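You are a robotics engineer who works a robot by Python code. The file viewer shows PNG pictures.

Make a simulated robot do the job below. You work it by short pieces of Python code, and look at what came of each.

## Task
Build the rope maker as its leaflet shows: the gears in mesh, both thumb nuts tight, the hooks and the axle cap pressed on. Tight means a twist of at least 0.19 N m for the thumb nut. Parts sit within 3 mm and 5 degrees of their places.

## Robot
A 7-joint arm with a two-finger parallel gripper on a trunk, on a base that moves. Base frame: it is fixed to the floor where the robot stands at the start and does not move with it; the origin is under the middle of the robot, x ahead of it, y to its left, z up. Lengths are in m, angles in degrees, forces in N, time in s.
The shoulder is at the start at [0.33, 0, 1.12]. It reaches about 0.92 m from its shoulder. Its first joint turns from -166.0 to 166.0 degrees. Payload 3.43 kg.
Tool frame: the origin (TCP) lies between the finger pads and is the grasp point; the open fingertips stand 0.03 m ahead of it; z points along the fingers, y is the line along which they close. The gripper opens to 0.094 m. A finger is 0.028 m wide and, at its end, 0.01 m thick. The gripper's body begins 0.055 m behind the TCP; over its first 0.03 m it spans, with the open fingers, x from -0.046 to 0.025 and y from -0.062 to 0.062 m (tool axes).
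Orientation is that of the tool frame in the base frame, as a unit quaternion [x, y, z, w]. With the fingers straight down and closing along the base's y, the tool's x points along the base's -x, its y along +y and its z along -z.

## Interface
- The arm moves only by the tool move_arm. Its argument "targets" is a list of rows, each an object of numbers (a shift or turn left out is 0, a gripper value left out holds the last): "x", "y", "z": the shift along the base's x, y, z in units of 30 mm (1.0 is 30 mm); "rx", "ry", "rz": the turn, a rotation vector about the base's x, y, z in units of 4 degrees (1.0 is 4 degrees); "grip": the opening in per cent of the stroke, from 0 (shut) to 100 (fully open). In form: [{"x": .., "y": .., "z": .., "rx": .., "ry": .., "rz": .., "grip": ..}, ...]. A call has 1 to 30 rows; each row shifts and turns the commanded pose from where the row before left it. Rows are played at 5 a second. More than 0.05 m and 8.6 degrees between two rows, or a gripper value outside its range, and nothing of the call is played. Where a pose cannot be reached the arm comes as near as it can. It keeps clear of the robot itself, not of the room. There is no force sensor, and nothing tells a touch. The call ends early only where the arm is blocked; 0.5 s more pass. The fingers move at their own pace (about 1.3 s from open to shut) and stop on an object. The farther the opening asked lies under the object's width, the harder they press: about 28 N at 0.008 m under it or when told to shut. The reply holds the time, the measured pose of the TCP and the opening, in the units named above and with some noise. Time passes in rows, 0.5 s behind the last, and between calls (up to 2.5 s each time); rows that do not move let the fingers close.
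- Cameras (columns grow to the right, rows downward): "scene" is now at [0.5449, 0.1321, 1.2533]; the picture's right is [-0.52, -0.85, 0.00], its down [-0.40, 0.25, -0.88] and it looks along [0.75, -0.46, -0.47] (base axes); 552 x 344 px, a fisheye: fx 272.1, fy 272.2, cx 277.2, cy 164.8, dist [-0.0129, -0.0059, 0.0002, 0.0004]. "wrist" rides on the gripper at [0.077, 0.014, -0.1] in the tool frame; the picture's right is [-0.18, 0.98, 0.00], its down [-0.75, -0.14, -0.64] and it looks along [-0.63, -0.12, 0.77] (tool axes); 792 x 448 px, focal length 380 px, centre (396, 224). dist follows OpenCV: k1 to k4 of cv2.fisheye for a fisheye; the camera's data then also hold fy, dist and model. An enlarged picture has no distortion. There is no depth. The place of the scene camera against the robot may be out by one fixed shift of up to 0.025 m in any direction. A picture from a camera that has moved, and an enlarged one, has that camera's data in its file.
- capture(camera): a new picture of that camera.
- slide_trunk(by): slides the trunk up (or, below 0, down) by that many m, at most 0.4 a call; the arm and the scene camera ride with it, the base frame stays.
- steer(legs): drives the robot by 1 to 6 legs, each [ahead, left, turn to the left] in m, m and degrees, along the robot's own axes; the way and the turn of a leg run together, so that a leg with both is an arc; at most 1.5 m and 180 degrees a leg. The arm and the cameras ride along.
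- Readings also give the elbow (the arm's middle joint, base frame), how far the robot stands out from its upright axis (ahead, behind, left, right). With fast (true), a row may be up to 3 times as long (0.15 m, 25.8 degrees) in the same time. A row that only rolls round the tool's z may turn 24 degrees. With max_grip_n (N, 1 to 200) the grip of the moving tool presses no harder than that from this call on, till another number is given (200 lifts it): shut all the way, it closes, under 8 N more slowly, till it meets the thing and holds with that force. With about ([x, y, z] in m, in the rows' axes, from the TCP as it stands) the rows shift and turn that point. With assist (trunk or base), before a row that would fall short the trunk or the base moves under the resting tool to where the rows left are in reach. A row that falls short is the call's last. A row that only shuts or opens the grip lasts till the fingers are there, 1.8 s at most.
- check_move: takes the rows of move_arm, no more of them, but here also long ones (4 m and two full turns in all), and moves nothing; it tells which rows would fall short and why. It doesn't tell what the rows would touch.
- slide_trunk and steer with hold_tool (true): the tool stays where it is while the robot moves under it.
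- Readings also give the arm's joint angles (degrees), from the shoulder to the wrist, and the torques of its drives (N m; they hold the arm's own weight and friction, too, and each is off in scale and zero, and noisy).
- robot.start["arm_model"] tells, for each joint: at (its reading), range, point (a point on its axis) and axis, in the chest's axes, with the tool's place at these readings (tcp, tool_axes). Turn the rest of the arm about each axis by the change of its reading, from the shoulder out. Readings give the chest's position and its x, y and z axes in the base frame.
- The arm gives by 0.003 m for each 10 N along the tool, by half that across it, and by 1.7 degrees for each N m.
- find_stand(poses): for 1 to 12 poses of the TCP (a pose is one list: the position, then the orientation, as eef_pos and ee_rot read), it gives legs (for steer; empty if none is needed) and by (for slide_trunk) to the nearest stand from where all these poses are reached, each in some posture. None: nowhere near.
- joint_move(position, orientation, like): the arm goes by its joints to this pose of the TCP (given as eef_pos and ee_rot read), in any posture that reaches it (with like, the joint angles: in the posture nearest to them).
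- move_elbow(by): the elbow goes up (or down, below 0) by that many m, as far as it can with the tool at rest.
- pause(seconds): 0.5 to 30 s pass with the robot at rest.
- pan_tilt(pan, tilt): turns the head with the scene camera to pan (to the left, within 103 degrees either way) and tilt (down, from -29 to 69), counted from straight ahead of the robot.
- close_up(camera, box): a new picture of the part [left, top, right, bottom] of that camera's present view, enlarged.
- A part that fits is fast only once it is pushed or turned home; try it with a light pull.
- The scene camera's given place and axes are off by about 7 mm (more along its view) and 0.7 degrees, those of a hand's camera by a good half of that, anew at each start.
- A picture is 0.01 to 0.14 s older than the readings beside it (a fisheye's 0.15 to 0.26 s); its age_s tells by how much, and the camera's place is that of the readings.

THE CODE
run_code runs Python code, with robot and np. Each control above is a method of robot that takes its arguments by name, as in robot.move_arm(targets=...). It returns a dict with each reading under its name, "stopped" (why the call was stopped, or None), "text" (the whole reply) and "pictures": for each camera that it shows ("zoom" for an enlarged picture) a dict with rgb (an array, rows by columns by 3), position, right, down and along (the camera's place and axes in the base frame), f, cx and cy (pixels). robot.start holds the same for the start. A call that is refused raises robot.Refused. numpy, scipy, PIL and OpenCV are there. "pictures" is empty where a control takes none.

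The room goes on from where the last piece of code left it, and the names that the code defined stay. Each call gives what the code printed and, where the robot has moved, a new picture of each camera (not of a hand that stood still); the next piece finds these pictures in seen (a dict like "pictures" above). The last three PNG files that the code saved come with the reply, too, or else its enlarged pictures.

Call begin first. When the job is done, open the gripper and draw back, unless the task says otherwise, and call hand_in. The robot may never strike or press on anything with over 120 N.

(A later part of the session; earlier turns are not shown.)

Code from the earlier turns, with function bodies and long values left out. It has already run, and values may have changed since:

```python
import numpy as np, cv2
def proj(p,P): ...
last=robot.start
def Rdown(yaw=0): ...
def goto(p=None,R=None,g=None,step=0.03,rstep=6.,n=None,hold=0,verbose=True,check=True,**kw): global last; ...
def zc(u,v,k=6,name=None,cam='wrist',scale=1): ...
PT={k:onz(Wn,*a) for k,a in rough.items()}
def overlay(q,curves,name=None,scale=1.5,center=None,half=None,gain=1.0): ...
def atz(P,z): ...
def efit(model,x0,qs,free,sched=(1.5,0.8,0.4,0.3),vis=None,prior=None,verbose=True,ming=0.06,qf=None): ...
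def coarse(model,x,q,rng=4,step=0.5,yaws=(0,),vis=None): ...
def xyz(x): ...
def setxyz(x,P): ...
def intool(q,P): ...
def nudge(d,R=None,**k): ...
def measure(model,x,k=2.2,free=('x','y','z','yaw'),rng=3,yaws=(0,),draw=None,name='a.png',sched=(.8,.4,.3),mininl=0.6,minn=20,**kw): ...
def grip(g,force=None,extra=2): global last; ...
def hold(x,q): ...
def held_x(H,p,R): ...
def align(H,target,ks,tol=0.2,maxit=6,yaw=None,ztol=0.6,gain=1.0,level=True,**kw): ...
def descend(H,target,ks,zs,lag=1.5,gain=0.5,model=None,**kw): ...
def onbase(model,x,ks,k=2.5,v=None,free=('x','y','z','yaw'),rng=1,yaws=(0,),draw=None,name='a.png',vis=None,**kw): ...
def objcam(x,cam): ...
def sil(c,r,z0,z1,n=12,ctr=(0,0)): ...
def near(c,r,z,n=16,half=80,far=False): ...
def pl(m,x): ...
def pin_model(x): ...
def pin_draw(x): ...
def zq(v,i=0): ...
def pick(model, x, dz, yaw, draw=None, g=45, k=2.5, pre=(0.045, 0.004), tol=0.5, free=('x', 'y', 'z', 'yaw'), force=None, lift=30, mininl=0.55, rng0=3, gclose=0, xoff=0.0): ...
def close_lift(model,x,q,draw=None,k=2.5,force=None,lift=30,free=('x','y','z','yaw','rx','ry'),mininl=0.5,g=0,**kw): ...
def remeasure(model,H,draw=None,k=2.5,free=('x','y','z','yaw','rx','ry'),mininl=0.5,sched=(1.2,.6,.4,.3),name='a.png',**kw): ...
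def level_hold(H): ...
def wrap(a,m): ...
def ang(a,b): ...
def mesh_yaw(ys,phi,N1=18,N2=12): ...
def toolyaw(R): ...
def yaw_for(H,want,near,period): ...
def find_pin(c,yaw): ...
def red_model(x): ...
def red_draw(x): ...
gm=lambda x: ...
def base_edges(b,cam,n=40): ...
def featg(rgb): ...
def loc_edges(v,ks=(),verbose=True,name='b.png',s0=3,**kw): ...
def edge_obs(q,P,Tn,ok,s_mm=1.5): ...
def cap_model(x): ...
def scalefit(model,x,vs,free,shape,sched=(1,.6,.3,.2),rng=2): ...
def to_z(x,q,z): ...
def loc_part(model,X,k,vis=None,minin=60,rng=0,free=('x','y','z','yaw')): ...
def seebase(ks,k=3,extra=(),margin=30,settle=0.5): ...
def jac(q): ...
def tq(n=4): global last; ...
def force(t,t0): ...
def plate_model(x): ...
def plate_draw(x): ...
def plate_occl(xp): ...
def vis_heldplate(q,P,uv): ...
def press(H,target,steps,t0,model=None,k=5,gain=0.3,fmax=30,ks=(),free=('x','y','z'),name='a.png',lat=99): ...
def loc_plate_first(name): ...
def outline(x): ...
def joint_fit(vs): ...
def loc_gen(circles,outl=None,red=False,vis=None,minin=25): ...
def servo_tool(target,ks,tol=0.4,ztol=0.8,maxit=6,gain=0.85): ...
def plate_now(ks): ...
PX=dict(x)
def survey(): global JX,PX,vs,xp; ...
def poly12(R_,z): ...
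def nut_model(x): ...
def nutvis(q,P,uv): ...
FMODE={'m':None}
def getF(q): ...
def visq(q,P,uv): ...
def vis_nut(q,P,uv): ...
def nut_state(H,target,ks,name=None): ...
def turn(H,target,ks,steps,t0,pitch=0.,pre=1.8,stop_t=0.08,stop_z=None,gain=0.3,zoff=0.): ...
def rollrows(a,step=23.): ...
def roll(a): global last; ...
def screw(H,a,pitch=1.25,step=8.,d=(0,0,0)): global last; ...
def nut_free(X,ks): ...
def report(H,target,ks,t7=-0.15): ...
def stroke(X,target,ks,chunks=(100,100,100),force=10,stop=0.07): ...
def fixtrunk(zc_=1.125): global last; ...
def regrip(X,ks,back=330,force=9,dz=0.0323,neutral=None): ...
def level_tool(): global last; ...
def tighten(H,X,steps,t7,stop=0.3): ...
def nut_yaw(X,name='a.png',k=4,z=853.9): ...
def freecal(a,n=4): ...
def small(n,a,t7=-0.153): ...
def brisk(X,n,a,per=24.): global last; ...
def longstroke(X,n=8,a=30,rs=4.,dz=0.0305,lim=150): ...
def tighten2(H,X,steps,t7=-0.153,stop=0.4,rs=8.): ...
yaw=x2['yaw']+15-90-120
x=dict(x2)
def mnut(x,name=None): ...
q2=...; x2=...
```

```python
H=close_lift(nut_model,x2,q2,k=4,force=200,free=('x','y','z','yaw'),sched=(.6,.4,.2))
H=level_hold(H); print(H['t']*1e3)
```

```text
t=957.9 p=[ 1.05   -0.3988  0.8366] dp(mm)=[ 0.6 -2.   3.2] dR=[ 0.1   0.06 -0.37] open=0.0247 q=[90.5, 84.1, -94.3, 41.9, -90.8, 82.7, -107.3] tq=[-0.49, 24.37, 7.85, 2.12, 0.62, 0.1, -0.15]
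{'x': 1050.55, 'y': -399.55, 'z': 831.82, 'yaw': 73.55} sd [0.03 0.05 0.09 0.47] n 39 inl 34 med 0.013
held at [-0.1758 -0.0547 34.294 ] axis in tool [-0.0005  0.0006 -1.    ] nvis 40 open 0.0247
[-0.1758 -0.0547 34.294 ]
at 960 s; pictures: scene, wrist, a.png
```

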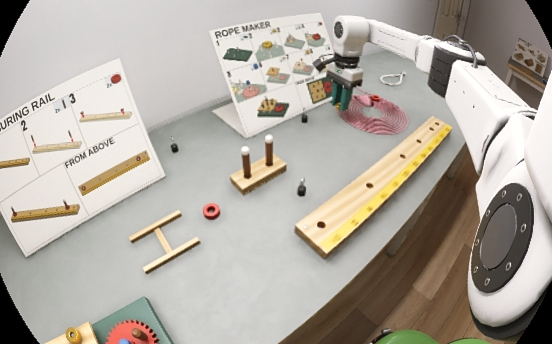

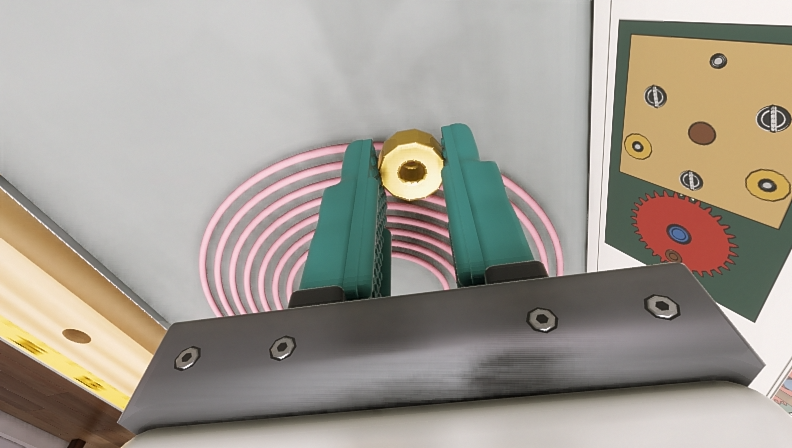

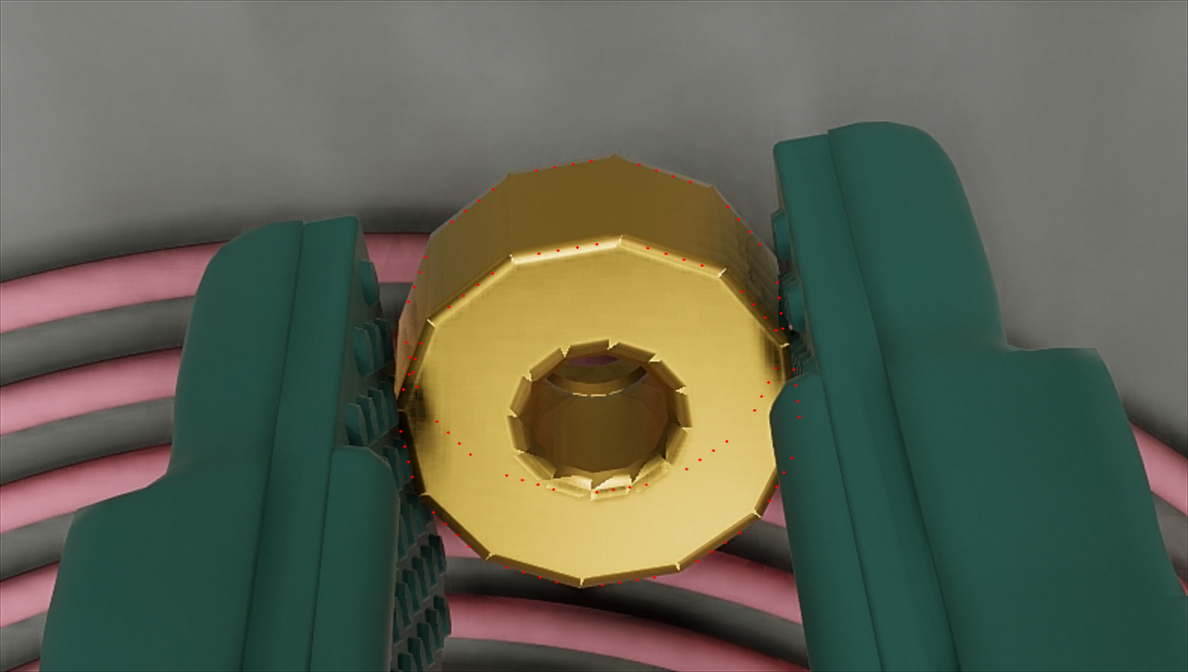

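```python
goto([1.04,-0.385,0.93],step=0.02)
goto([1.04,-0.36,1.0],Rdown(-100),step=0.02)
goto([1.08,-0.15,1.0],Rdown(-80))
r=robot.pan_tilt(pan=0,tilt=50); print(r['stopped'])
goto([1.16,0.1,1.0],Rdown(-40))
goto([1.16,0.35,0.98],Rdown(10))
goto([1.1286,0.4538,0.95],Rdown(40))
H=remeasure(nut_model,H,k=4,free=('x','y','z','yaw'),sched=(.6,.4,.2)); H=level_hold(H)
```

```text
t=961.6 p=[ 1.0415 -0.385   0.9325] dp(mm)=[1.5 0.  2.5] dR=[ 0.1   0.06 -0.37] open=0.0247 q=[94.7, 91.9, -91.7, 50.5, -87.4, 89.9, -103.2] tq=[-0.88, 23.58, 8.86, 1.48, 0.67, 0.12, -0.18]
t=962.9 p=[ 1.0421 -0.3585  1.0021] dp(mm)=[2.1 1.5 2.1] dR=[-0.09 -0.07 -0.3 ] open=0.0247 q=[97.3, 97.5, -88.7, 57.7, -84.5, 95.1, -119.1] tq=[-0.13, 23.38, 9.53, 1.12, 0.53, 0.03, -0.13]
t=964.8 p=[ 1.08   -0.1514  1.0031] dp(mm)=[ 0.  -1.4  3.1] dR=[-0.25  0.06 -0.34] open=0.0247 q=[100.1, 97.5, -84.0, 98.3, -82.0, 94.8, -100.9] tq=[-0.18, 16.95, 10.78, 0.73, 0.69, 0.05, -0.13]
None
t=968.9 p=[1.1622 0.1017 1.0041] dp(mm)=[2.2 1.7 4.1] dR=[ 0.07 -0.15 -0.13] open=0.0247 q=[71.2, 98.8, -83.1, 112.0, -79.3, 92.7, -98.5] tq=[-0.16, 16.25, 10.32, 0.12, 0.69, 0.15, -0.17]
t=971.1 p=[1.1626 0.3493 0.9812] dp(mm)=[ 2.6 -0.7  1.2] dR=[ 0.    0.   -0.24] open=0.0247 q=[33.9, 97.7, -86.4, 109.3, -81.6, 90.8, -114.3] tq=[0.42, 15.8, 10.51, 0.76, 0.64, 0.05, -0.18]
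t=972.6 p=[1.1289 0.454  0.9534] dp(mm)=[0.3 0.2 3.4] dR=[ 0.04 -0.11 -0.27] open=0.0247 q=[17.2, 95.2, -89.2, 105.4, -84.9, 89.4, -131.8] tq=[-0.09, 17.05, 10.18, 1.16, 0.68, 0.15, -0.17]
{'x': 1129.1, 'y': 452.57, 'z': 920.82, 'yaw': -125.03} sd [0.04 0.03 0.08 0.4 ] n 38 inl 37 med 0.004
held at [ 0.5004  0.0224 33.456 ] axis in tool [-0. -0. -1.] nvis 40 open 0.0247
at 973 s; pictures: scene, wrist, a.png
```

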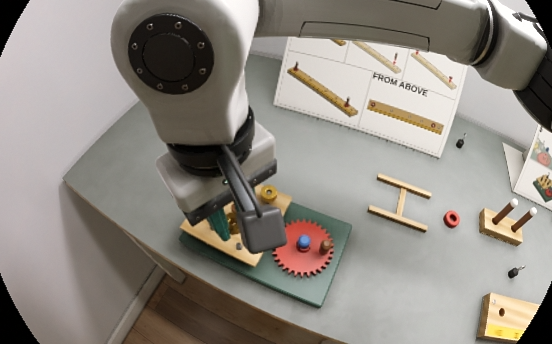

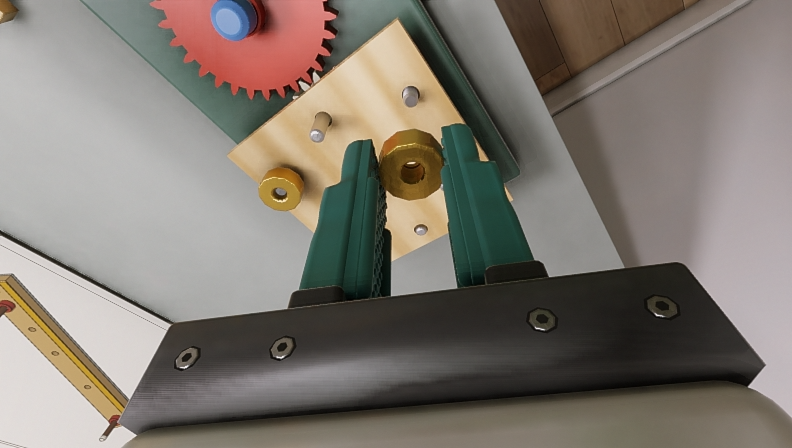

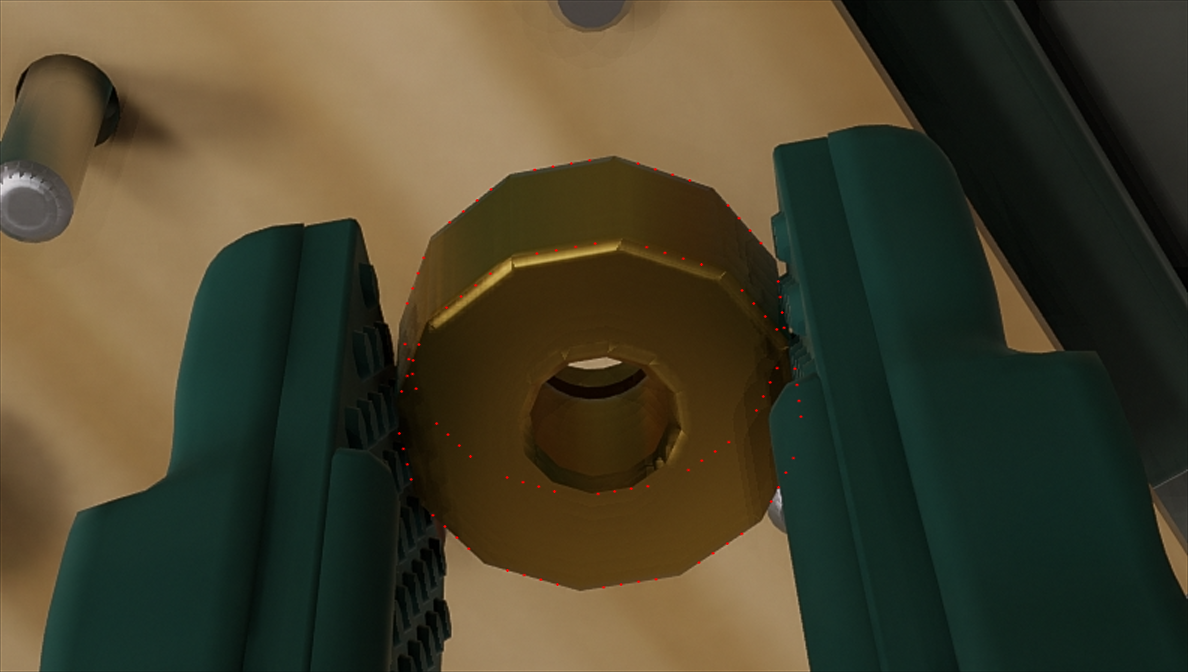

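```python
ks=['studN','sF','sN','sR']
localize=loc_gen(ks,outl=PX,vis=vis_nut)
goto([1.1286,0.4538,0.915],Rdown(62),step=0.012)
v=seebase(ks); p,R=localize(v,ks,name='b.png'); print(v['fit'],held_x(H,p,R))
```

```text
t=974.2 p=[1.1315 0.4553 0.9177] dp(mm)=[2.9 1.5 2.7] dR=[-0.16  0.04 -0.41] open=0.0247 q=[16.7, 92.1, -92.1, 105.1, -88.5, 87.5, -153.5] tq=[-0.01, 16.6, 10.15, 2.02, 0.55, 0.04, -0.15]
{'x': 0.49, 'y': -0.55, 'z': -0.42, 'u': -0.07, 'v': 0.08, 'w': 0.2} sd [0.04 0.05 0.05 0.02 0.01 0.01] n 329 inl 215 med 0.075
{'x': 0.48640680708838746, 'y': -0.5480152477116436, 'z': -0.42472251588554244, 'u': -0.0711304326849168, 'v': 0.0814446585262134, 'w': 0.20064400877880817, '_n': 329, '_inl': 215, '_med': 0.07462115824116558} {'x': 1130.1125304259558, 'y': 454.04744883940214, 'z': 884.7791488119443, 'R': 13, 'h': 11.4, 'h0': 0.3, 'yaw': -103.00825356080563, 'rx': -0.14743266934192034, 'ry': 0.10628661116368061, '_n': 38, '_inl': 37, '_med': 0.0038143916373721692}
at 975 s; pictures: scene, wrist, b.png
```

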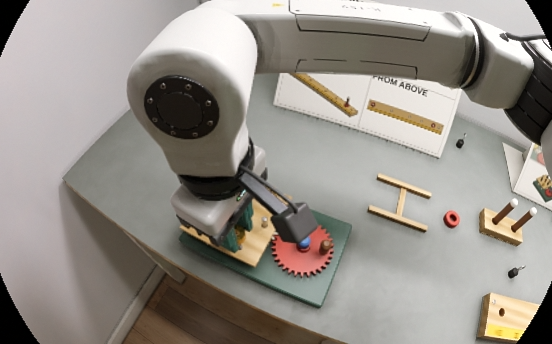

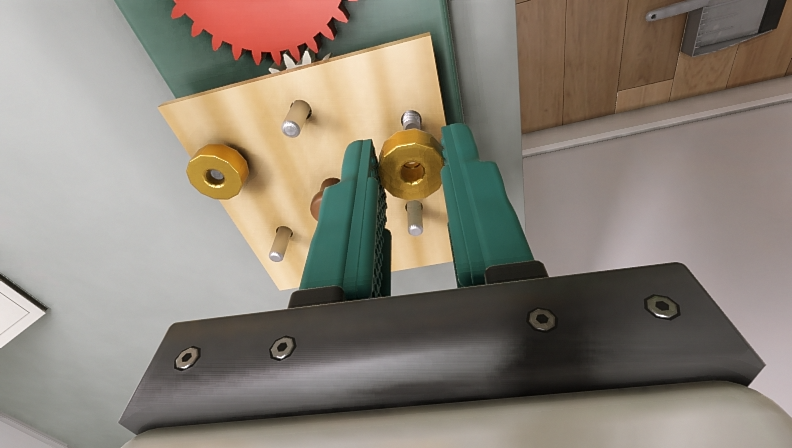

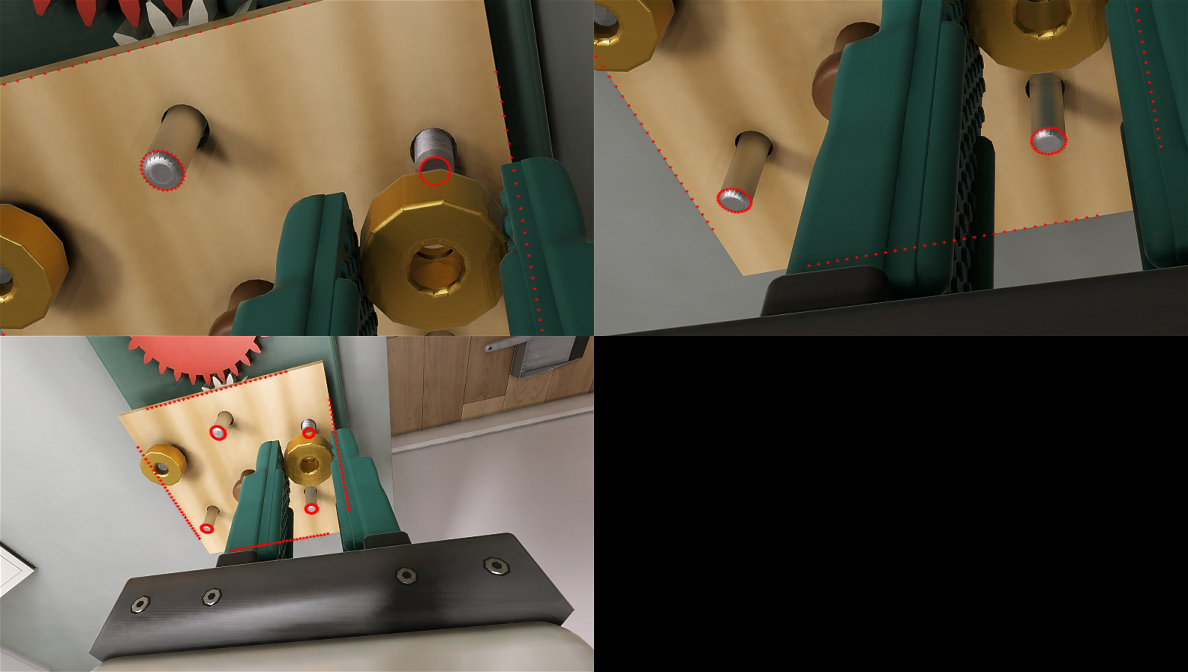

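```python
def occl_cyl(q,P,c,r,z0,z1,n=4):
    o=np.zeros(len(P),bool); C=q['position']
    for z in np.linspace(z0,z1,n):
        t=(z-C[2])/(P[:,2]-C[2]); Xp=C+(P-C)*t[:,None]; o|=(t<1)&(t>0)&(np.hypot(Xp[:,0]-c[0],Xp[:,1]-c[1])<r)
    return o
def vis_nut2(q,P,uv):
    return vis_nut(q,P,uv)&~occl_cyl(q,P,PT['studF'],0.0145,0.853,0.8655)&~occl_cyl(q,P,PT['sun'],0.0145,0.86,0.873)
ks=['sF','sN','sR']
localize=loc_gen(ks,outl=PX,vis=vis_nut2)
tgt=atz(PT['studN'],0.8635)
v,p,R,xh=align(H,atz(PT['studN'],0.872),ks,tol=0.5,maxit=3,ztol=1.5,gain=0.8)
v,p,R,xh=align(H,tgt,ks,tol=0.25,maxit=7,gain=0.7); print(v['fit'])
```

```text
err [ -1.49  -0.24 -12.83] tilt -0.19 0.09 yaw -103.0 cmd-act [-1.81 -0.77 -3.28] 0
err [ 0.26 -0.11 -3.05] tilt -0.13 0.13 yaw -103.06 cmd-act [-1.28 -0.8  -3.76] 0
err [ 0.07  0.84 -0.46] tilt -0.1 0.1 yaw -103.03 cmd-act [-1.25  0.09 -3.62] 0
err [ 0.01  0.86 -9.  ] tilt -0.1 0.09 yaw -103.04 cmd-act [-1.3   0.1  -3.65] 0
err [-0.45  0.21 -3.3 ] tilt -0.09 0.09 yaw -103.03 cmd-act [-1.75  0.06 -4.25] 0
err [ 0.13  0.06 -1.12] tilt -0.13 0.12 yaw -103.05 cmd-act [-1.5   0.04 -4.38] 0
err [ 0.73 -0.02 -0.13] tilt -0.11 0.12 yaw -103.04 cmd-act [-0.81  0.   -4.17] 0
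err [-0.48 -0.07  0.46] tilt -0.1 0.07 yaw -103.03 cmd-act [-1.48 -0.06 -3.68] 0
err [ 0.36 -0.15 -0.12] tilt -0.1 0.11 yaw -103.04 cmd-act [-1.   -0.18 -3.93] 0
err [ 0.36 -0.12 -0.1 ] tilt -0.11 0.11 yaw -103.04 cmd-act [-0.74 -0.26 -3.99] 0
{'x': 0.5798406909281546, 'y': -0.6354186750103509, 'z': -0.7098629606591623, 'u': -0.01333800681310859, 'v': 0.02898745093407771, 'w': 0.20186441450166803, '_n': 263, '_inl': 174, '_med': 0.07321117168540187}
at 984 s; pictures: scene, wrist, b.png
```

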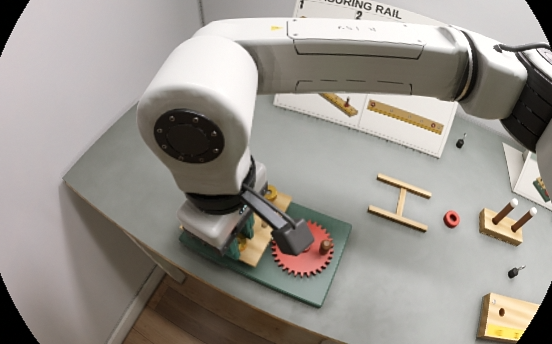

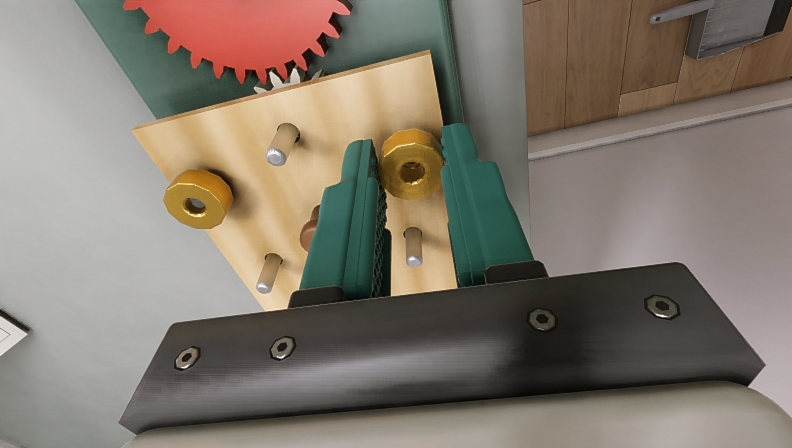

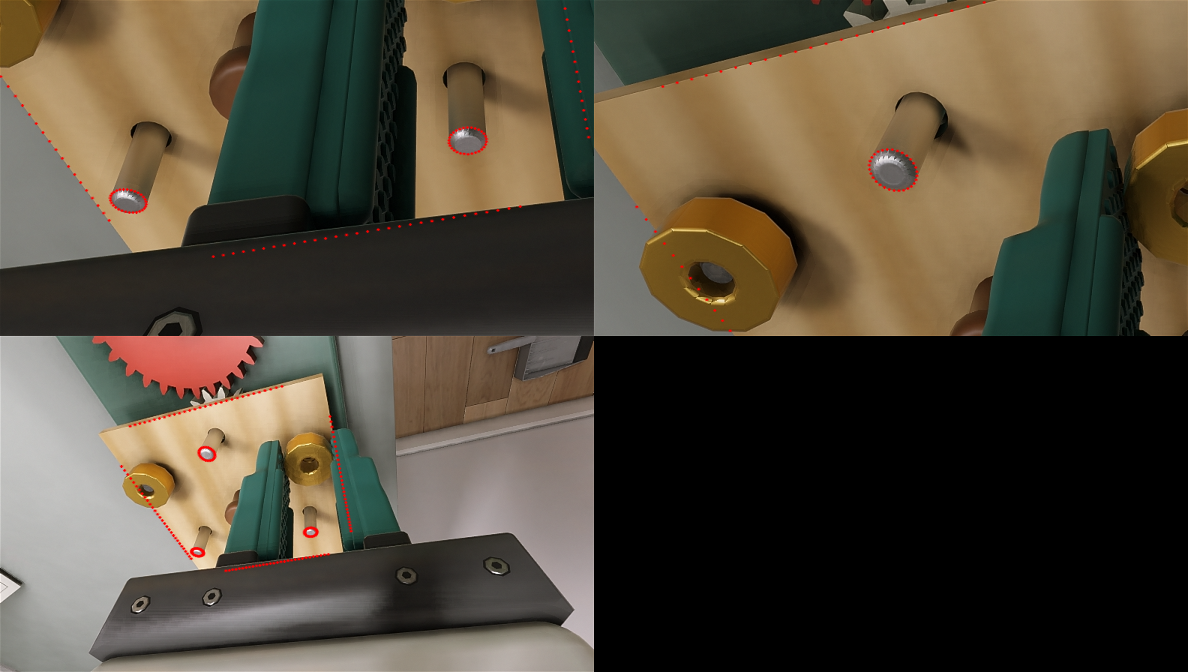

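```python
t0=tq(3)
v,p,R,xh=press(H,tgt,[1.5]*9,t0,nut_model,k=4,fmax=4,ks=ks)
```

```text
z 863.19 xy [-0.72  0.63] cmd-act [-1.72  0.5  -5.09] F [ 0.4 -0.4 -0.7] slip [ 0.18  0.03 -0.29] inl 32
z 860.56 xy [-0.61  0.4 ] cmd-act [-1.86  0.4  -3.96] F [ 0.8 -0.2  0.3] slip [ 0.2   0.03 -0.34] inl 36
z 860.31 xy [-0.3   0.28] cmd-act [-1.73  0.52 -5.2 ] F [ 1.1 -2.1 -0.9] slip [ 0.2   0.03 -0.34] inl 37
z 858.59 xy [-0.1  -0.08] cmd-act [-1.65  0.27 -4.99] F [ 3.2 -3.   0.5] slip [ 0.18  0.03 -0.25] inl 37
z 858.61 xy [-0.08 -0.09] cmd-act [-1.64  0.24 -6.51] F [ 0.6 -2.4 -1.1] slip [ 0.18  0.02 -0.24] inl 37
z 858.61 xy [-0.07 -0.1 ] cmd-act [-1.66  0.14 -8.  ] F [ 0.7  0.1 -5.6] slip [ 0.19  0.01 -0.26] inl 37
at 993 s; pictures: scene, wrist, a.png
```

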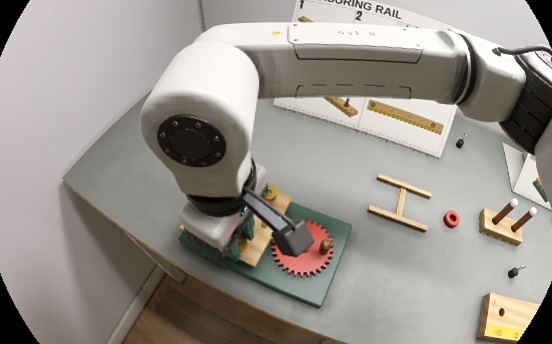

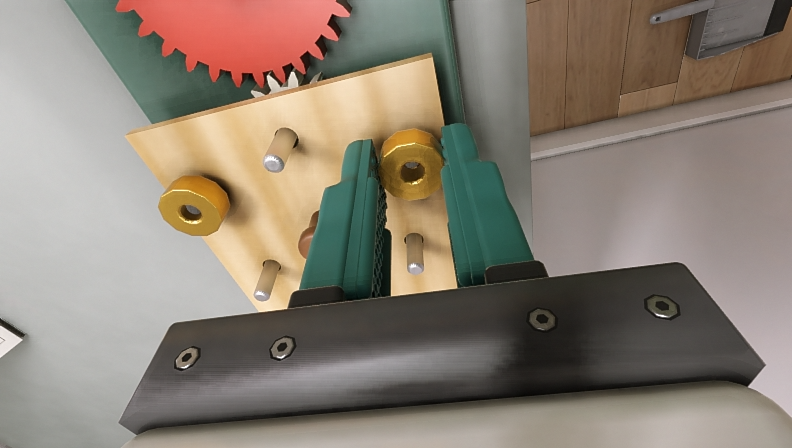

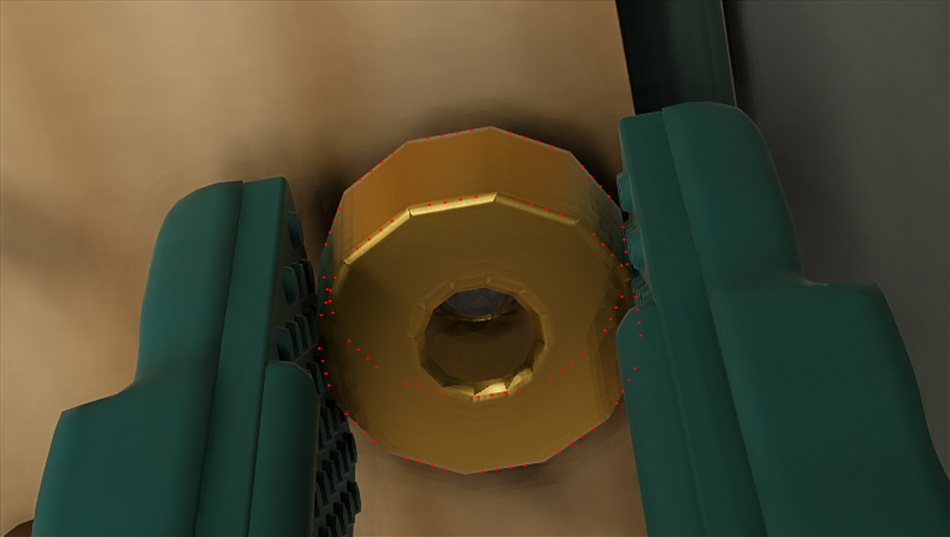

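```python
H['t']=H['t']+np.array([0.19,0,-0.25])*1e-3
v,p,R,xh=turn(H,tgt,ks,[15,25,30,40,40,40,40,40],t0,pitch=1.25,pre=2,zoff=-4.5)
```

```text
J7 -138.4 z 858.80 xy [-0.03  0.08] cmd-act [-1.7   0.29 -6.95] F [ 0.8  0.5 -5.3] twist 0.023 slipyaw 0.2 lag -0.03 base [ 0.4  -0.2   1.36  0.13]
J7 -113.6 z 857.82 xy [-2.08  0.52] cmd-act [-3.84  1.1  -5.73] F [ 0.3 -1.7 -3.4] twist 0.003 slipyaw 0.4 lag 0.49 base [ 2.63 -1.23  0.06  0.35]
J7 -83.4 z 858.73 xy [ 0.23 -0.03] cmd-act [-2.27  0.92 -7.28] F [ 0.7  0.8 -5.8] twist 0.023 slipyaw 0.5 lag -0.31 base [-0.36  0.37  1.5  -0.05]
J7 -43.1 z 858.64 xy [ 0.2  -0.03] cmd-act [-1.9   1.19 -6.8 ] F [-1.6  2.3 -6. ] twist 0.033 slipyaw 0.7 lag -0.21 base [ 0.05 -0.05  0.39  0.09]
J7 -3.3 z 857.70 xy [-0.26  0.36] cmd-act [-1.9   1.69 -5.78] F [-1.5  2.1 -3.9] twist 0.033 slipyaw 1.0 lag 0.03 base [-0.38 -0.33 -0.11  0.23]
J7 36.7 z 858.41 xy [-0.08 -0.19] cmd-act [-1.47  1.28 -7.13] F [ 0.3  0.6 -6. ] twist 0.013 slipyaw 1.1 lag -0.10 base [ 0.25 -0.41  0.55  0.1 ]
J7 76.5 z 857.94 xy [-0.09  0.03] cmd-act [-1.3   0.93 -6.36] F [ 0.3 -0.2 -3.8] twist 0.013 slipyaw 1.1 lag 0.13 base [0.37 0.25 0.69 0.15]
J7 116.3 z 857.74 xy [0.08 0.33] cmd-act [-1.25  0.86 -6.4 ] F [ 0.3 -1.8 -6.4] twist 0.023 slipyaw 1.2 lag 0.41 base [-0.17  0.55  0.18  0.45]
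at 1011 s; pictures: scene, wrist, a.png
```

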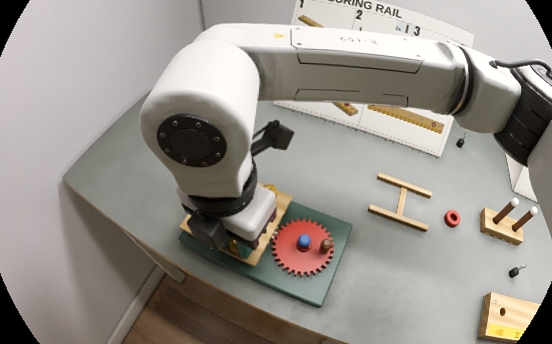

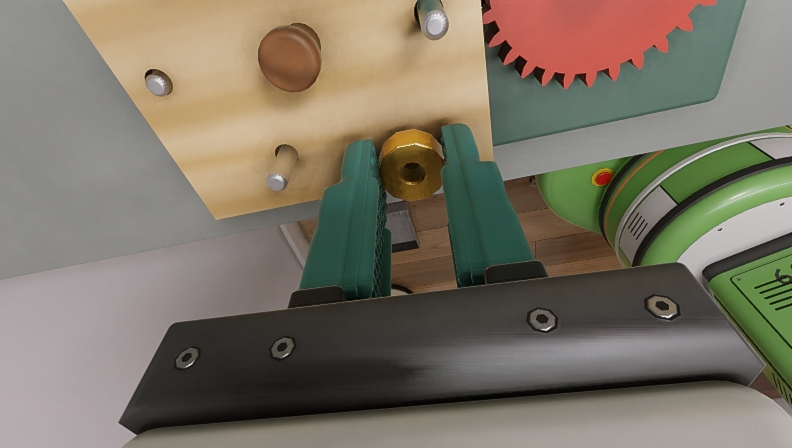

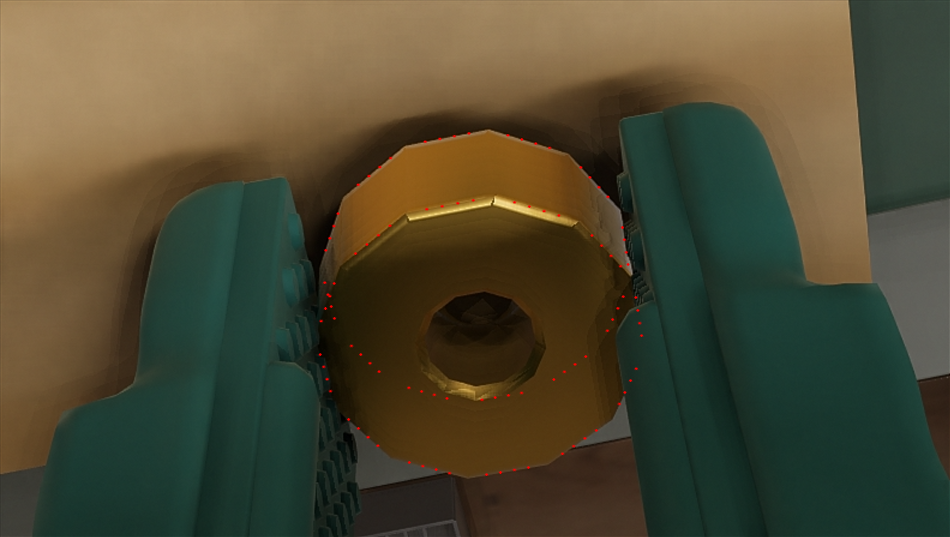

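```python
v,p,R,xh=press(H,tgt,[-1.5,-1.5,-1.0],t0,nut_model,k=4,fmax=4.5,ks=ks)
```

```text
z 857.81 xy [-0.1   0.18] cmd-act [-1.42  0.74 -4.97] F [ 0.4 -0.1 -4.1] slip [-0.13  0.01 -0.27] inl 37
z 857.75 xy [0.07 0.28] cmd-act [-1.31  0.95 -3.41] F [0.6 0.1 1.3] slip [-0.13  0.02 -0.26] inl 38
z 857.75 xy [0.07 0.28] cmd-act [-1.28  1.03 -2.41] F [1.  0.2 4.4] slip [-0.14  0.02 -0.24] inl 37
at 1014 s; pictures: scene, wrist, a.png
```

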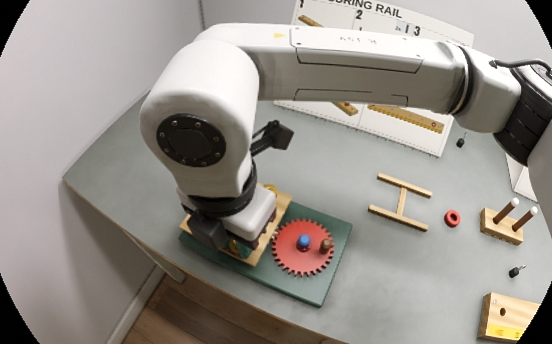

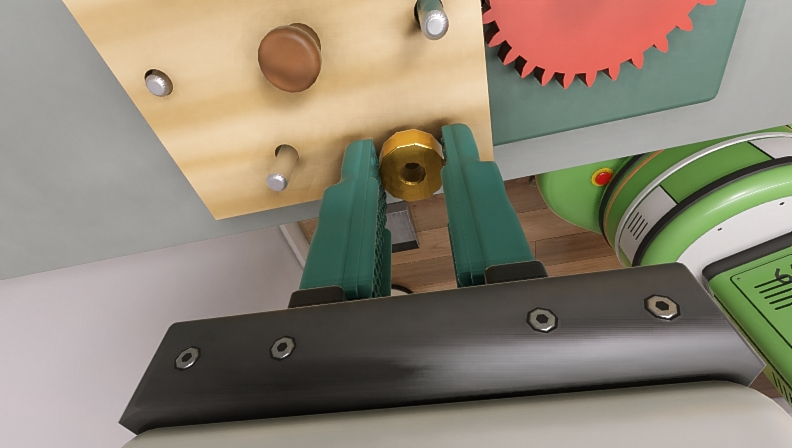

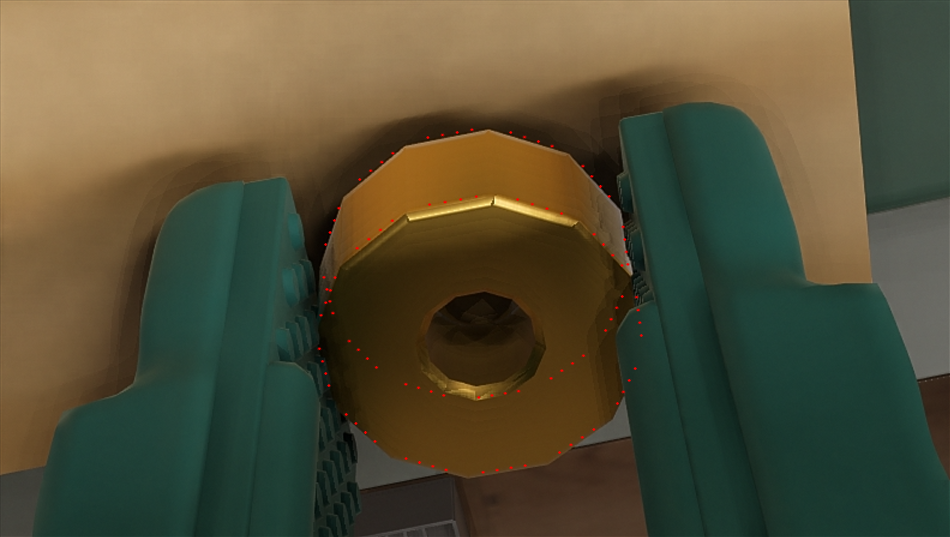

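```python
def nut_free(X,ks):
    v=seebase(ks); p,R=localize(v,ks,verbose=False,name=None)
    uv=proj(zq(v,None),xyz(X)); v['z'].append(zc(uv[0],uv[1],4)); q=zq(v,-1)
    best=None; starts=[dict(X,yaw=X['yaw']+dy) for dy in (0,10,20)]
    starts.append(coarse(nut_model,X,q,rng=2.5,yaws=(0,5,10,15,20,25),vis=visq))
    for xx in starts:
        try:
            xm=efit(nut_model,xx,[q],['x','y','yaw'],vis=visq,sched=(1.0,.6,.3),verbose=False)
            xm=efit(nut_model,xm,[q],['x','y','z','yaw'],vis=visq,sched=(.4,.2),verbose=False)
        except Exception: continue
        if best is None or (xm['_inl'],-xm['_med'])>(best['_inl'],-best['_med']): best=xm
    overlay(q,[nut_model(best)[0]],'b.png',scale=1.2)
    d=xyz(best)-xyz(X); d[2]=0   # treat the xy difference as an error of the registration
    if best['_inl']<34: raise RuntimeError('bad nut fit %s'%best)
    print('   nut-stud xy',np.round(d[:2]*1e3,2),end=' ')
    return v,p-d,R,dict(best,x=X['x'],y=X['y']),q
nudge([0,0,-1.3],verbose=False)
X=setxyz(held_x(H,p,R),atz(tgt,0.8579)); X.update(rx=0,ry=0)
H,X,tw=stroke(X,tgt,ks)
```

```text
t=1015.2 p=[1.1279 0.4538 0.8921] dp(mm)=[ 1.1 -1.1  4.9] dR=[ 0.03  0.11 -0.02] open=0.0376 q=[17.1, 87.1, -91.5, 105.5, -93.1, 89.4, 116.3] tq=[-0.3, 16.87, 10.13, 2.5, 0.55, 0.1, -0.15]
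   nut-stud xy [-0.13 -0.21]   free: nut z 858.02 inl 48/48 err [ 0.78 -0.55 -1.3 ] dyaw 1.6 J7 -153 base [ 0.66 -0.98 -0.33  0.31] chest 1.1136
   nut-stud xy [-0.12 -0.27]   free: nut z 857.92 inl 48/48 err [ 0.57  0.37 -0.73] dyaw 1.7 J7 -153 base [-0.12 -0.78 -0.25  0.43] chest 1.1136
   nut-stud xy [-0.15 -0.26]   free: nut z 857.91 inl 48/48 err [ 0.   -0.34  0.33] dyaw 1.7 J7 -153 base [ 0.35 -0.4  -0.17  0.42] chest 1.1136
t=1022.3 p=[1.1303 0.4546 0.8892] dp(mm)=[ 2.6 -0.2  3.4] dR=[ 0.14  0.22 -0.15] open=0.025 q=[16.8, 90.7, -93.6, 105.3, -90.1, 86.2, -153.6] tq=[-0.16, 17.32, 11.01, 1.57, 0.52, 0.08, -0.14]
  held [ 0.59  0.08 32.15] z 857.61 cmd-act [-1.33  0.57 -3.94]
   turned 100 twist -0.020 [-0.34, 17.48, 11.16, 1.54, 0.51, -0.04, -0.17]
   turned 200 twist 0.030 [0.54, 18.58, 11.01, 0.75, -0.04, 0.19, -0.12]
   turned 300 twist 0.020 [0.46, 17.49, 10.32, 0.62, -0.12, 0.1, -0.13]
J7 146.6 z 856.82 xy [-0.05 -0.17] cmd-act [-1.41  0.24 -4.18] twist 0.020 slip 1.7 lag -0.33 base [-0.05  0.27  0.25  0.05] open 0.0250
at 1034 s; pictures: scene, wrist, b.png, a.png
```

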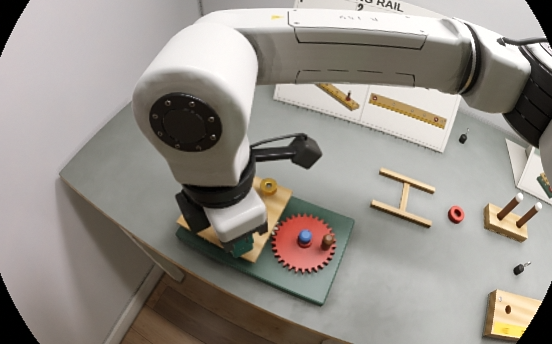

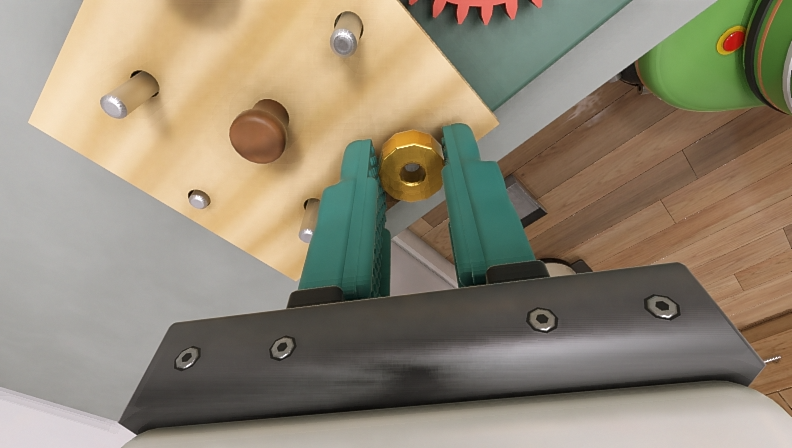

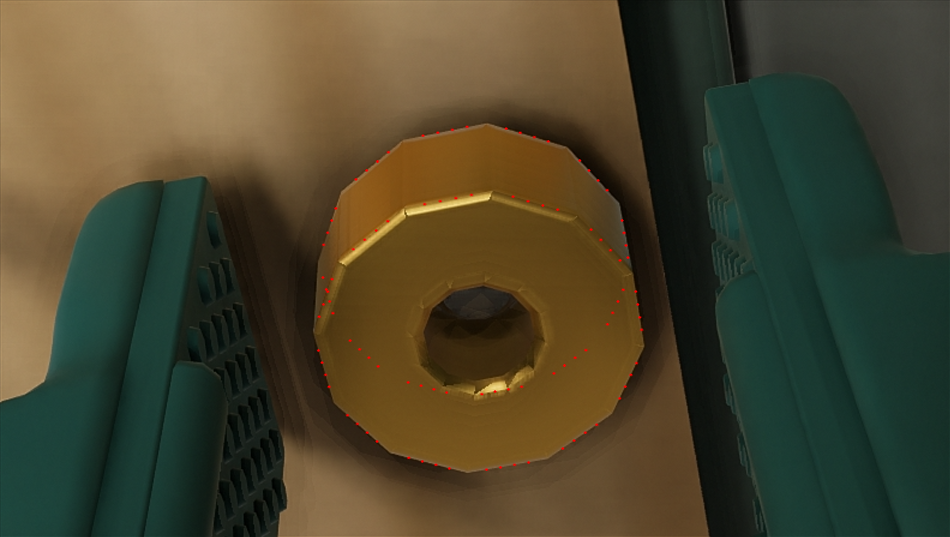

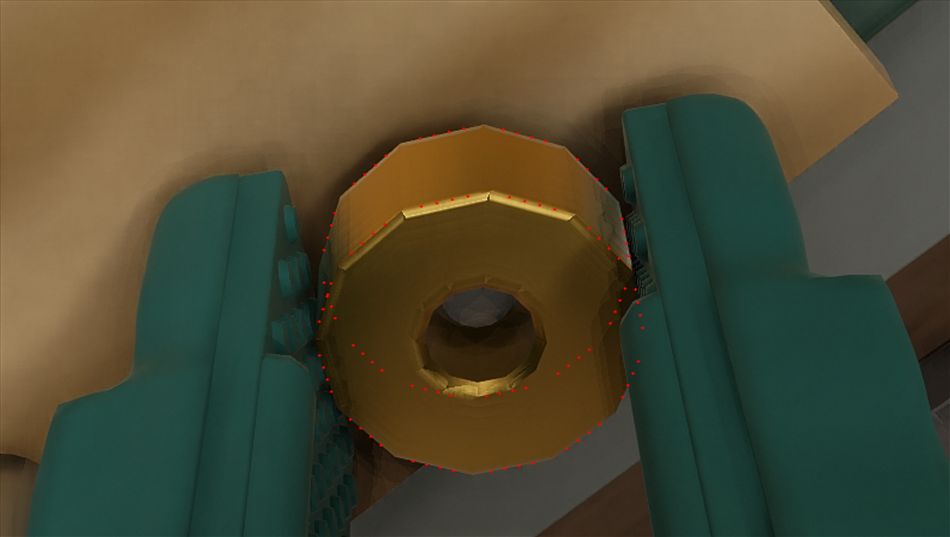

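```python
for i in range(2):
    grip(40,extra=0); fixtrunk()
    H,X,tw=stroke(X,tgt,ks)
    if tw>0.07: break
```

```text
t=1034.5 p=[1.1306 0.4547 0.8875] dp(mm)=[ 3.5 -0.1  2.7] dR=[-0.1   0.06 -0.25] open=0.037 q=[16.7, 91.7, -93.5, 105.3, -89.3, 86.3, 146.7] tq=[-0.38, 16.48, 10.17, 2.09, 0.56, 0.1, -0.14]
trunk [0.7805, 0.1984, 1.1272] [1.1289, 0.4532, 0.902] None
   nut-stud xy [-0.13 -0.27]   free: nut z 856.86 inl 44/44 err [-0.32  0.51 -2.99] dyaw 3.1 J7 -153 base [ 0.07 -0.51 -0.07  0.4 ] chest 1.1185
   nut-stud xy [-0.15 -0.29]   free: nut z 856.91 inl 48/48 err [-0.56 -0.51 -1.59] dyaw 0.1 J7 -156 base [ 0.09 -0.78 -0.23  0.36] chest 1.1185
   nut-stud xy [-0.15 -0.26]   free: nut z 856.85 inl 48/48 err [ 0.27  0.42 -0.22] dyaw 0.1 J7 -156 base [ 0.69 -0.54  0.09  0.35] chest 1.1185
t=1045.3 p=[1.1301 0.4532 0.889 ] dp(mm)=[ 1.9 -0.4  0.9] dR=[ 0.03  0.16 -0.05] open=0.0254 q=[16.7, 92.2, -95.8, 105.4, -89.4, 83.8, -156.8] tq=[-0.21, 17.12, 11.02, 1.45, 0.57, 0.06, -0.17]
  held [-0.72 -0.04 32.92] z 856.45 cmd-act [-0.12  0.4  -1.25]
   turned 100 twist 0.020 [-0.99, 16.55, 10.47, 1.39, 0.42, -0.33, -0.13]
   turned 200 twist 0.040 [0.16, 18.23, 10.85, 0.5, 0.01, 0.03, -0.11]
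   turned 300 twist 0.030 [0.49, 18.01, 11.27, 0.22, -0.11, -0.09, -0.12]
J7 142.8 z 855.21 xy [-0.26  0.13] cmd-act [-0.54  0.65 -1.05] twist 0.010 slip 3.5 lag 0.01 base [0.16 0.21 0.38 0.09] open 0.0254
t=1057.4 p=[1.1313 0.4535 0.888 ] dp(mm)=[ 2.4 -0.1  0.9] dR=[ 0.2  -0.11 -0.17] open=0.0376 q=[16.4, 95.9, -98.2, 105.4, -86.7, 80.4, 143.1] tq=[0.01, 16.49, 10.02, 1.66, 0.48, 0.04, -0.18]
trunk [0.7816, 0.1984, 1.1235] [1.1298, 0.4537, 0.9023] None
   nut-stud xy [-0.15 -0.22]   free: nut z 855.98 inl 48/48 err [-1.9   0.72 -3.04] dyaw 2.5 J7 -157 base [ 0.4  -0.57  0.29  0.35] chest 1.1235
   nut-stud xy [-0.17 -0.24]   free: nut z 855.92 inl 48/48 err [-1.27 -0.44 -0.23] dyaw 0.4 J7 -159 base [ 0.2  -0.28  0.53  0.44] chest 1.1235
   nut-stud xy [-0.16 -0.26]   free: nut z 855.88 inl 48/48 err [ 0.58 -0.49  0.16] dyaw 0.5 J7 -159 base [ 0.46 -0.67  0.09  0.36] chest 1.1235
   nut-stud xy [-0.16 -0.25]   free: nut z 855.90 inl 48/48 err [ 0.54 -0.48  0.13] dyaw 0.5 J7 -159 base [ 0.49 -0.67  0.13  0.35] chest 1.1235
   nut-stud xy [-0.19 -0.26]   free: nut z 855.86 inl 48/48 err [0.4  0.46 0.54] dyaw 0.6 J7 -159 base [0.13 0.06 0.41 0.36] chest 1.1235
t=1070.4 p=[1.128  0.4536 0.8878] dp(mm)=[-0.9  0.9 -0.4] dR=[-0.03  0.25 -0.09] open=0.0249 q=[16.4, 93.1, -97.8, 105.3, -88.8, 81.7, -159.2] tq=[-0.29, 17.19, 11.0, 1.11, 0.54, 0.13, -0.18]
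  held [-0.76 -0.22 32.48] z 855.50 cmd-act [ 0.71 -0.44  0.26]
   turned 100 twist 0.010 [0.83, 17.57, 9.99, 1.85, 0.59, 0.54, -0.14]
   turned 200 twist 0.030 [0.34, 18.47, 11.12, 0.53, -0.06, 0.08, -0.12]
   turned 300 twist -0.010 [0.69, 17.66, 10.38, 1.22, 0.43, 0.48, -0.16]
J7 140.3 z 854.84 xy [ 0.07 -0.22] cmd-act [ 0.59 -0.38 -0.11] twist 0.010 slip -0.9 lag 0.25 base [-0.08  0.07 -0.34  0.05] open 0.0249
at 1082 s; pictures: scene, wrist, b.png, a.png
```

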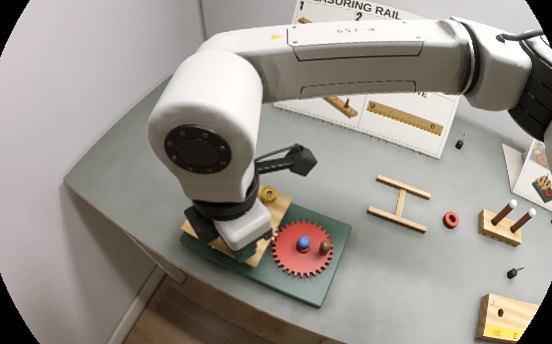

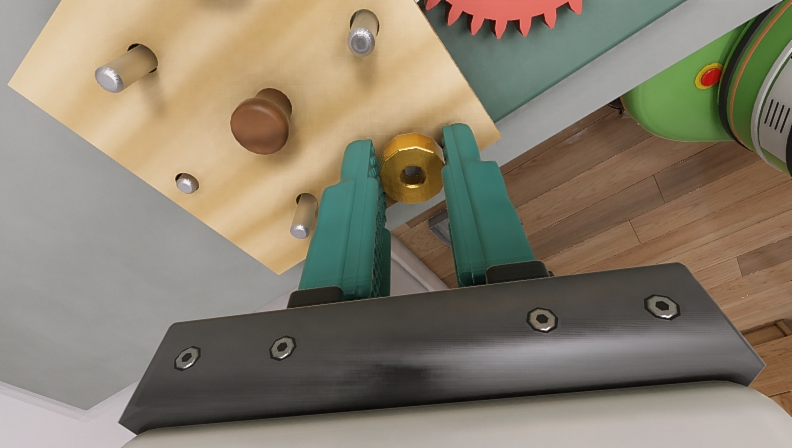

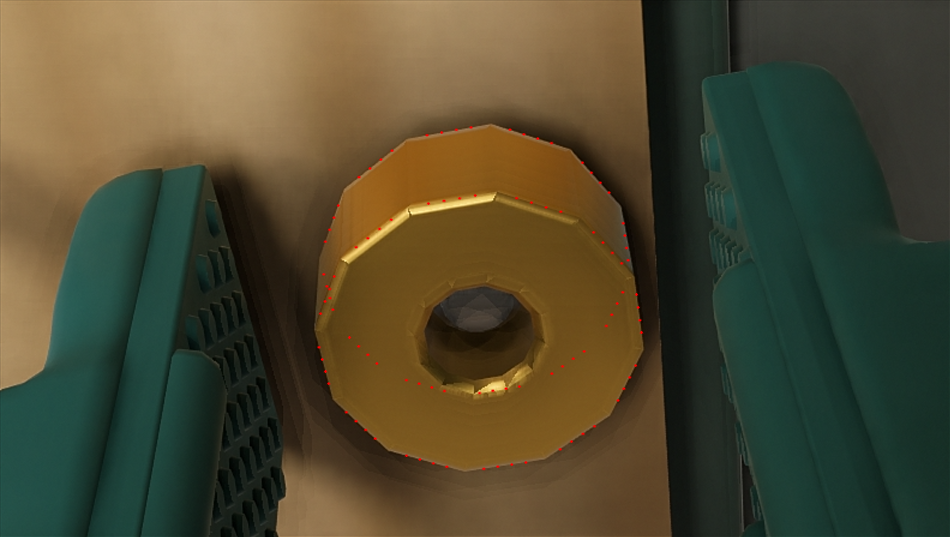

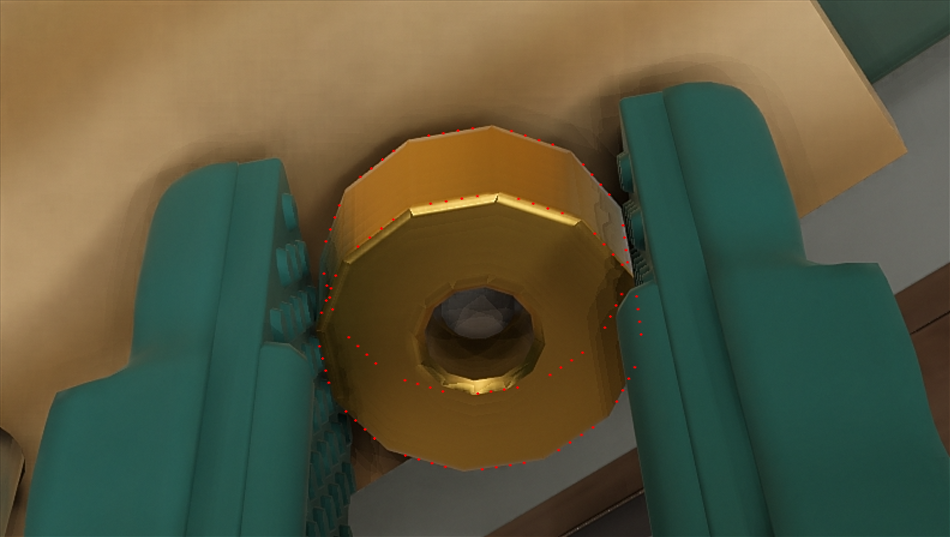

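```python
grip(40,extra=0); fixtrunk()
X['z']=854.85; X['x']+=-0.15; X['y']+=-0.25
H,X,t0=regrip(X,ks,back=300,force=200,dz=0.0315)
ya=X['yaw']; z0=X['z']; tot=0; CUR=[]
for a in [100,60]+[10]*13:
    screw(H,a,step=8 if a>20 else 5); tot+=a; tw=last['joint torques'][6]+0.153; CUR.append((tot,round(tw,3)))
    if tw>0.11 and a<20: break
print(CUR)
X=dict(X,yaw=ya-tot)
b,v,p,R,rs=nut_yaw(X,z=z0-1.25*tot/360); print(b,wrap(b['yaw']-X['yaw'],30),v['fit'],last['joint angles'])
```

```text
t=1082.6 p=[1.1296 0.4529 0.8881] dp(mm)=[-0.1  0.1  0.9] dR=[-0.16  0.2   0.13] open=0.0379 q=[16.3, 93.9, -99.1, 105.0, -88.3, 80.4, 140.3] tq=[-0.72, 17.27, 10.24, 1.47, 0.63, 0.15, -0.18]
   nut-stud xy [-0.05 -0.02]   free: nut z 854.83 inl 48/48 err [-1.23  1.52 -1.78] dyaw 0.3 J7 -160 base [0.05 0.01 0.46 0.36] chest 1.1244
   nut-stud xy [-0.04 -0.01]   free: nut z 854.84 inl 48/48 err [-0.23 -0.05 -0.88] dyaw 0.3 J7 -159 base [-0.06 -0.3   0.74  0.41] chest 1.1244
   nut-stud xy [-0.02  0.02]   free: nut z 854.85 inl 48/48 err [ 0.41 -0.06 -0.11] dyaw 0.3 J7 -159 base [ 0.21 -0.36  0.37  0.39] chest 1.1244
t=1089.9 p=[1.1296 0.4549 0.8849] dp(mm)=[ 0.9  1.  -0.4] dR=[ 0.    0.   -0.09] open=0.0244 q=[16.4, 92.9, -98.0, 105.3, -89.2, 81.5, -159.1] tq=[-0.63, 16.34, 10.33, 2.02, 0.88, 0.04, -0.16]
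  held [-0.19 -0.16 31.47] z 854.87 cmd-act [ 0.39  0.45 -1.  ]
[(100, 0.003), (160, 0.043), (170, 0.023), (180, 0.023), (190, 0.013), (200, 0.013), (210, 0.003), (220, 0.023), (230, 0.033), (240, 0.033), (250, 0.053), (260, 0.053), (270, 0.083), (280, 0.103), (290, 0.133)]
{'x': 1128.5893503065136, 'y': 453.73727403500993, 'z': 853.8638017011453, 'R': 13, 'h': 11.4, 'h0': 0.3, 'yaw': -295.2483660806852, 'rx': 0, 'ry': 0, '_n': 37, '_inl': 37, '_med': 0.02174147393039101} 1.0840482755573362 {'x': 0.09802880570554684, 'y': -0.6310139398047244, 'z': 0.485113197166839, 'u': -0.07563587490141191, 'v': 0.014902596726492637, 'w': 0.07530146688452449, '_n': 270, '_inl': 193, '_med': 0.04832268292512128} [16.1, 94.6, -98.6, 105.2, -87.7, 80.6, 130.4]
at 1105 s; pictures: scene, wrist, b.png, a.png
```

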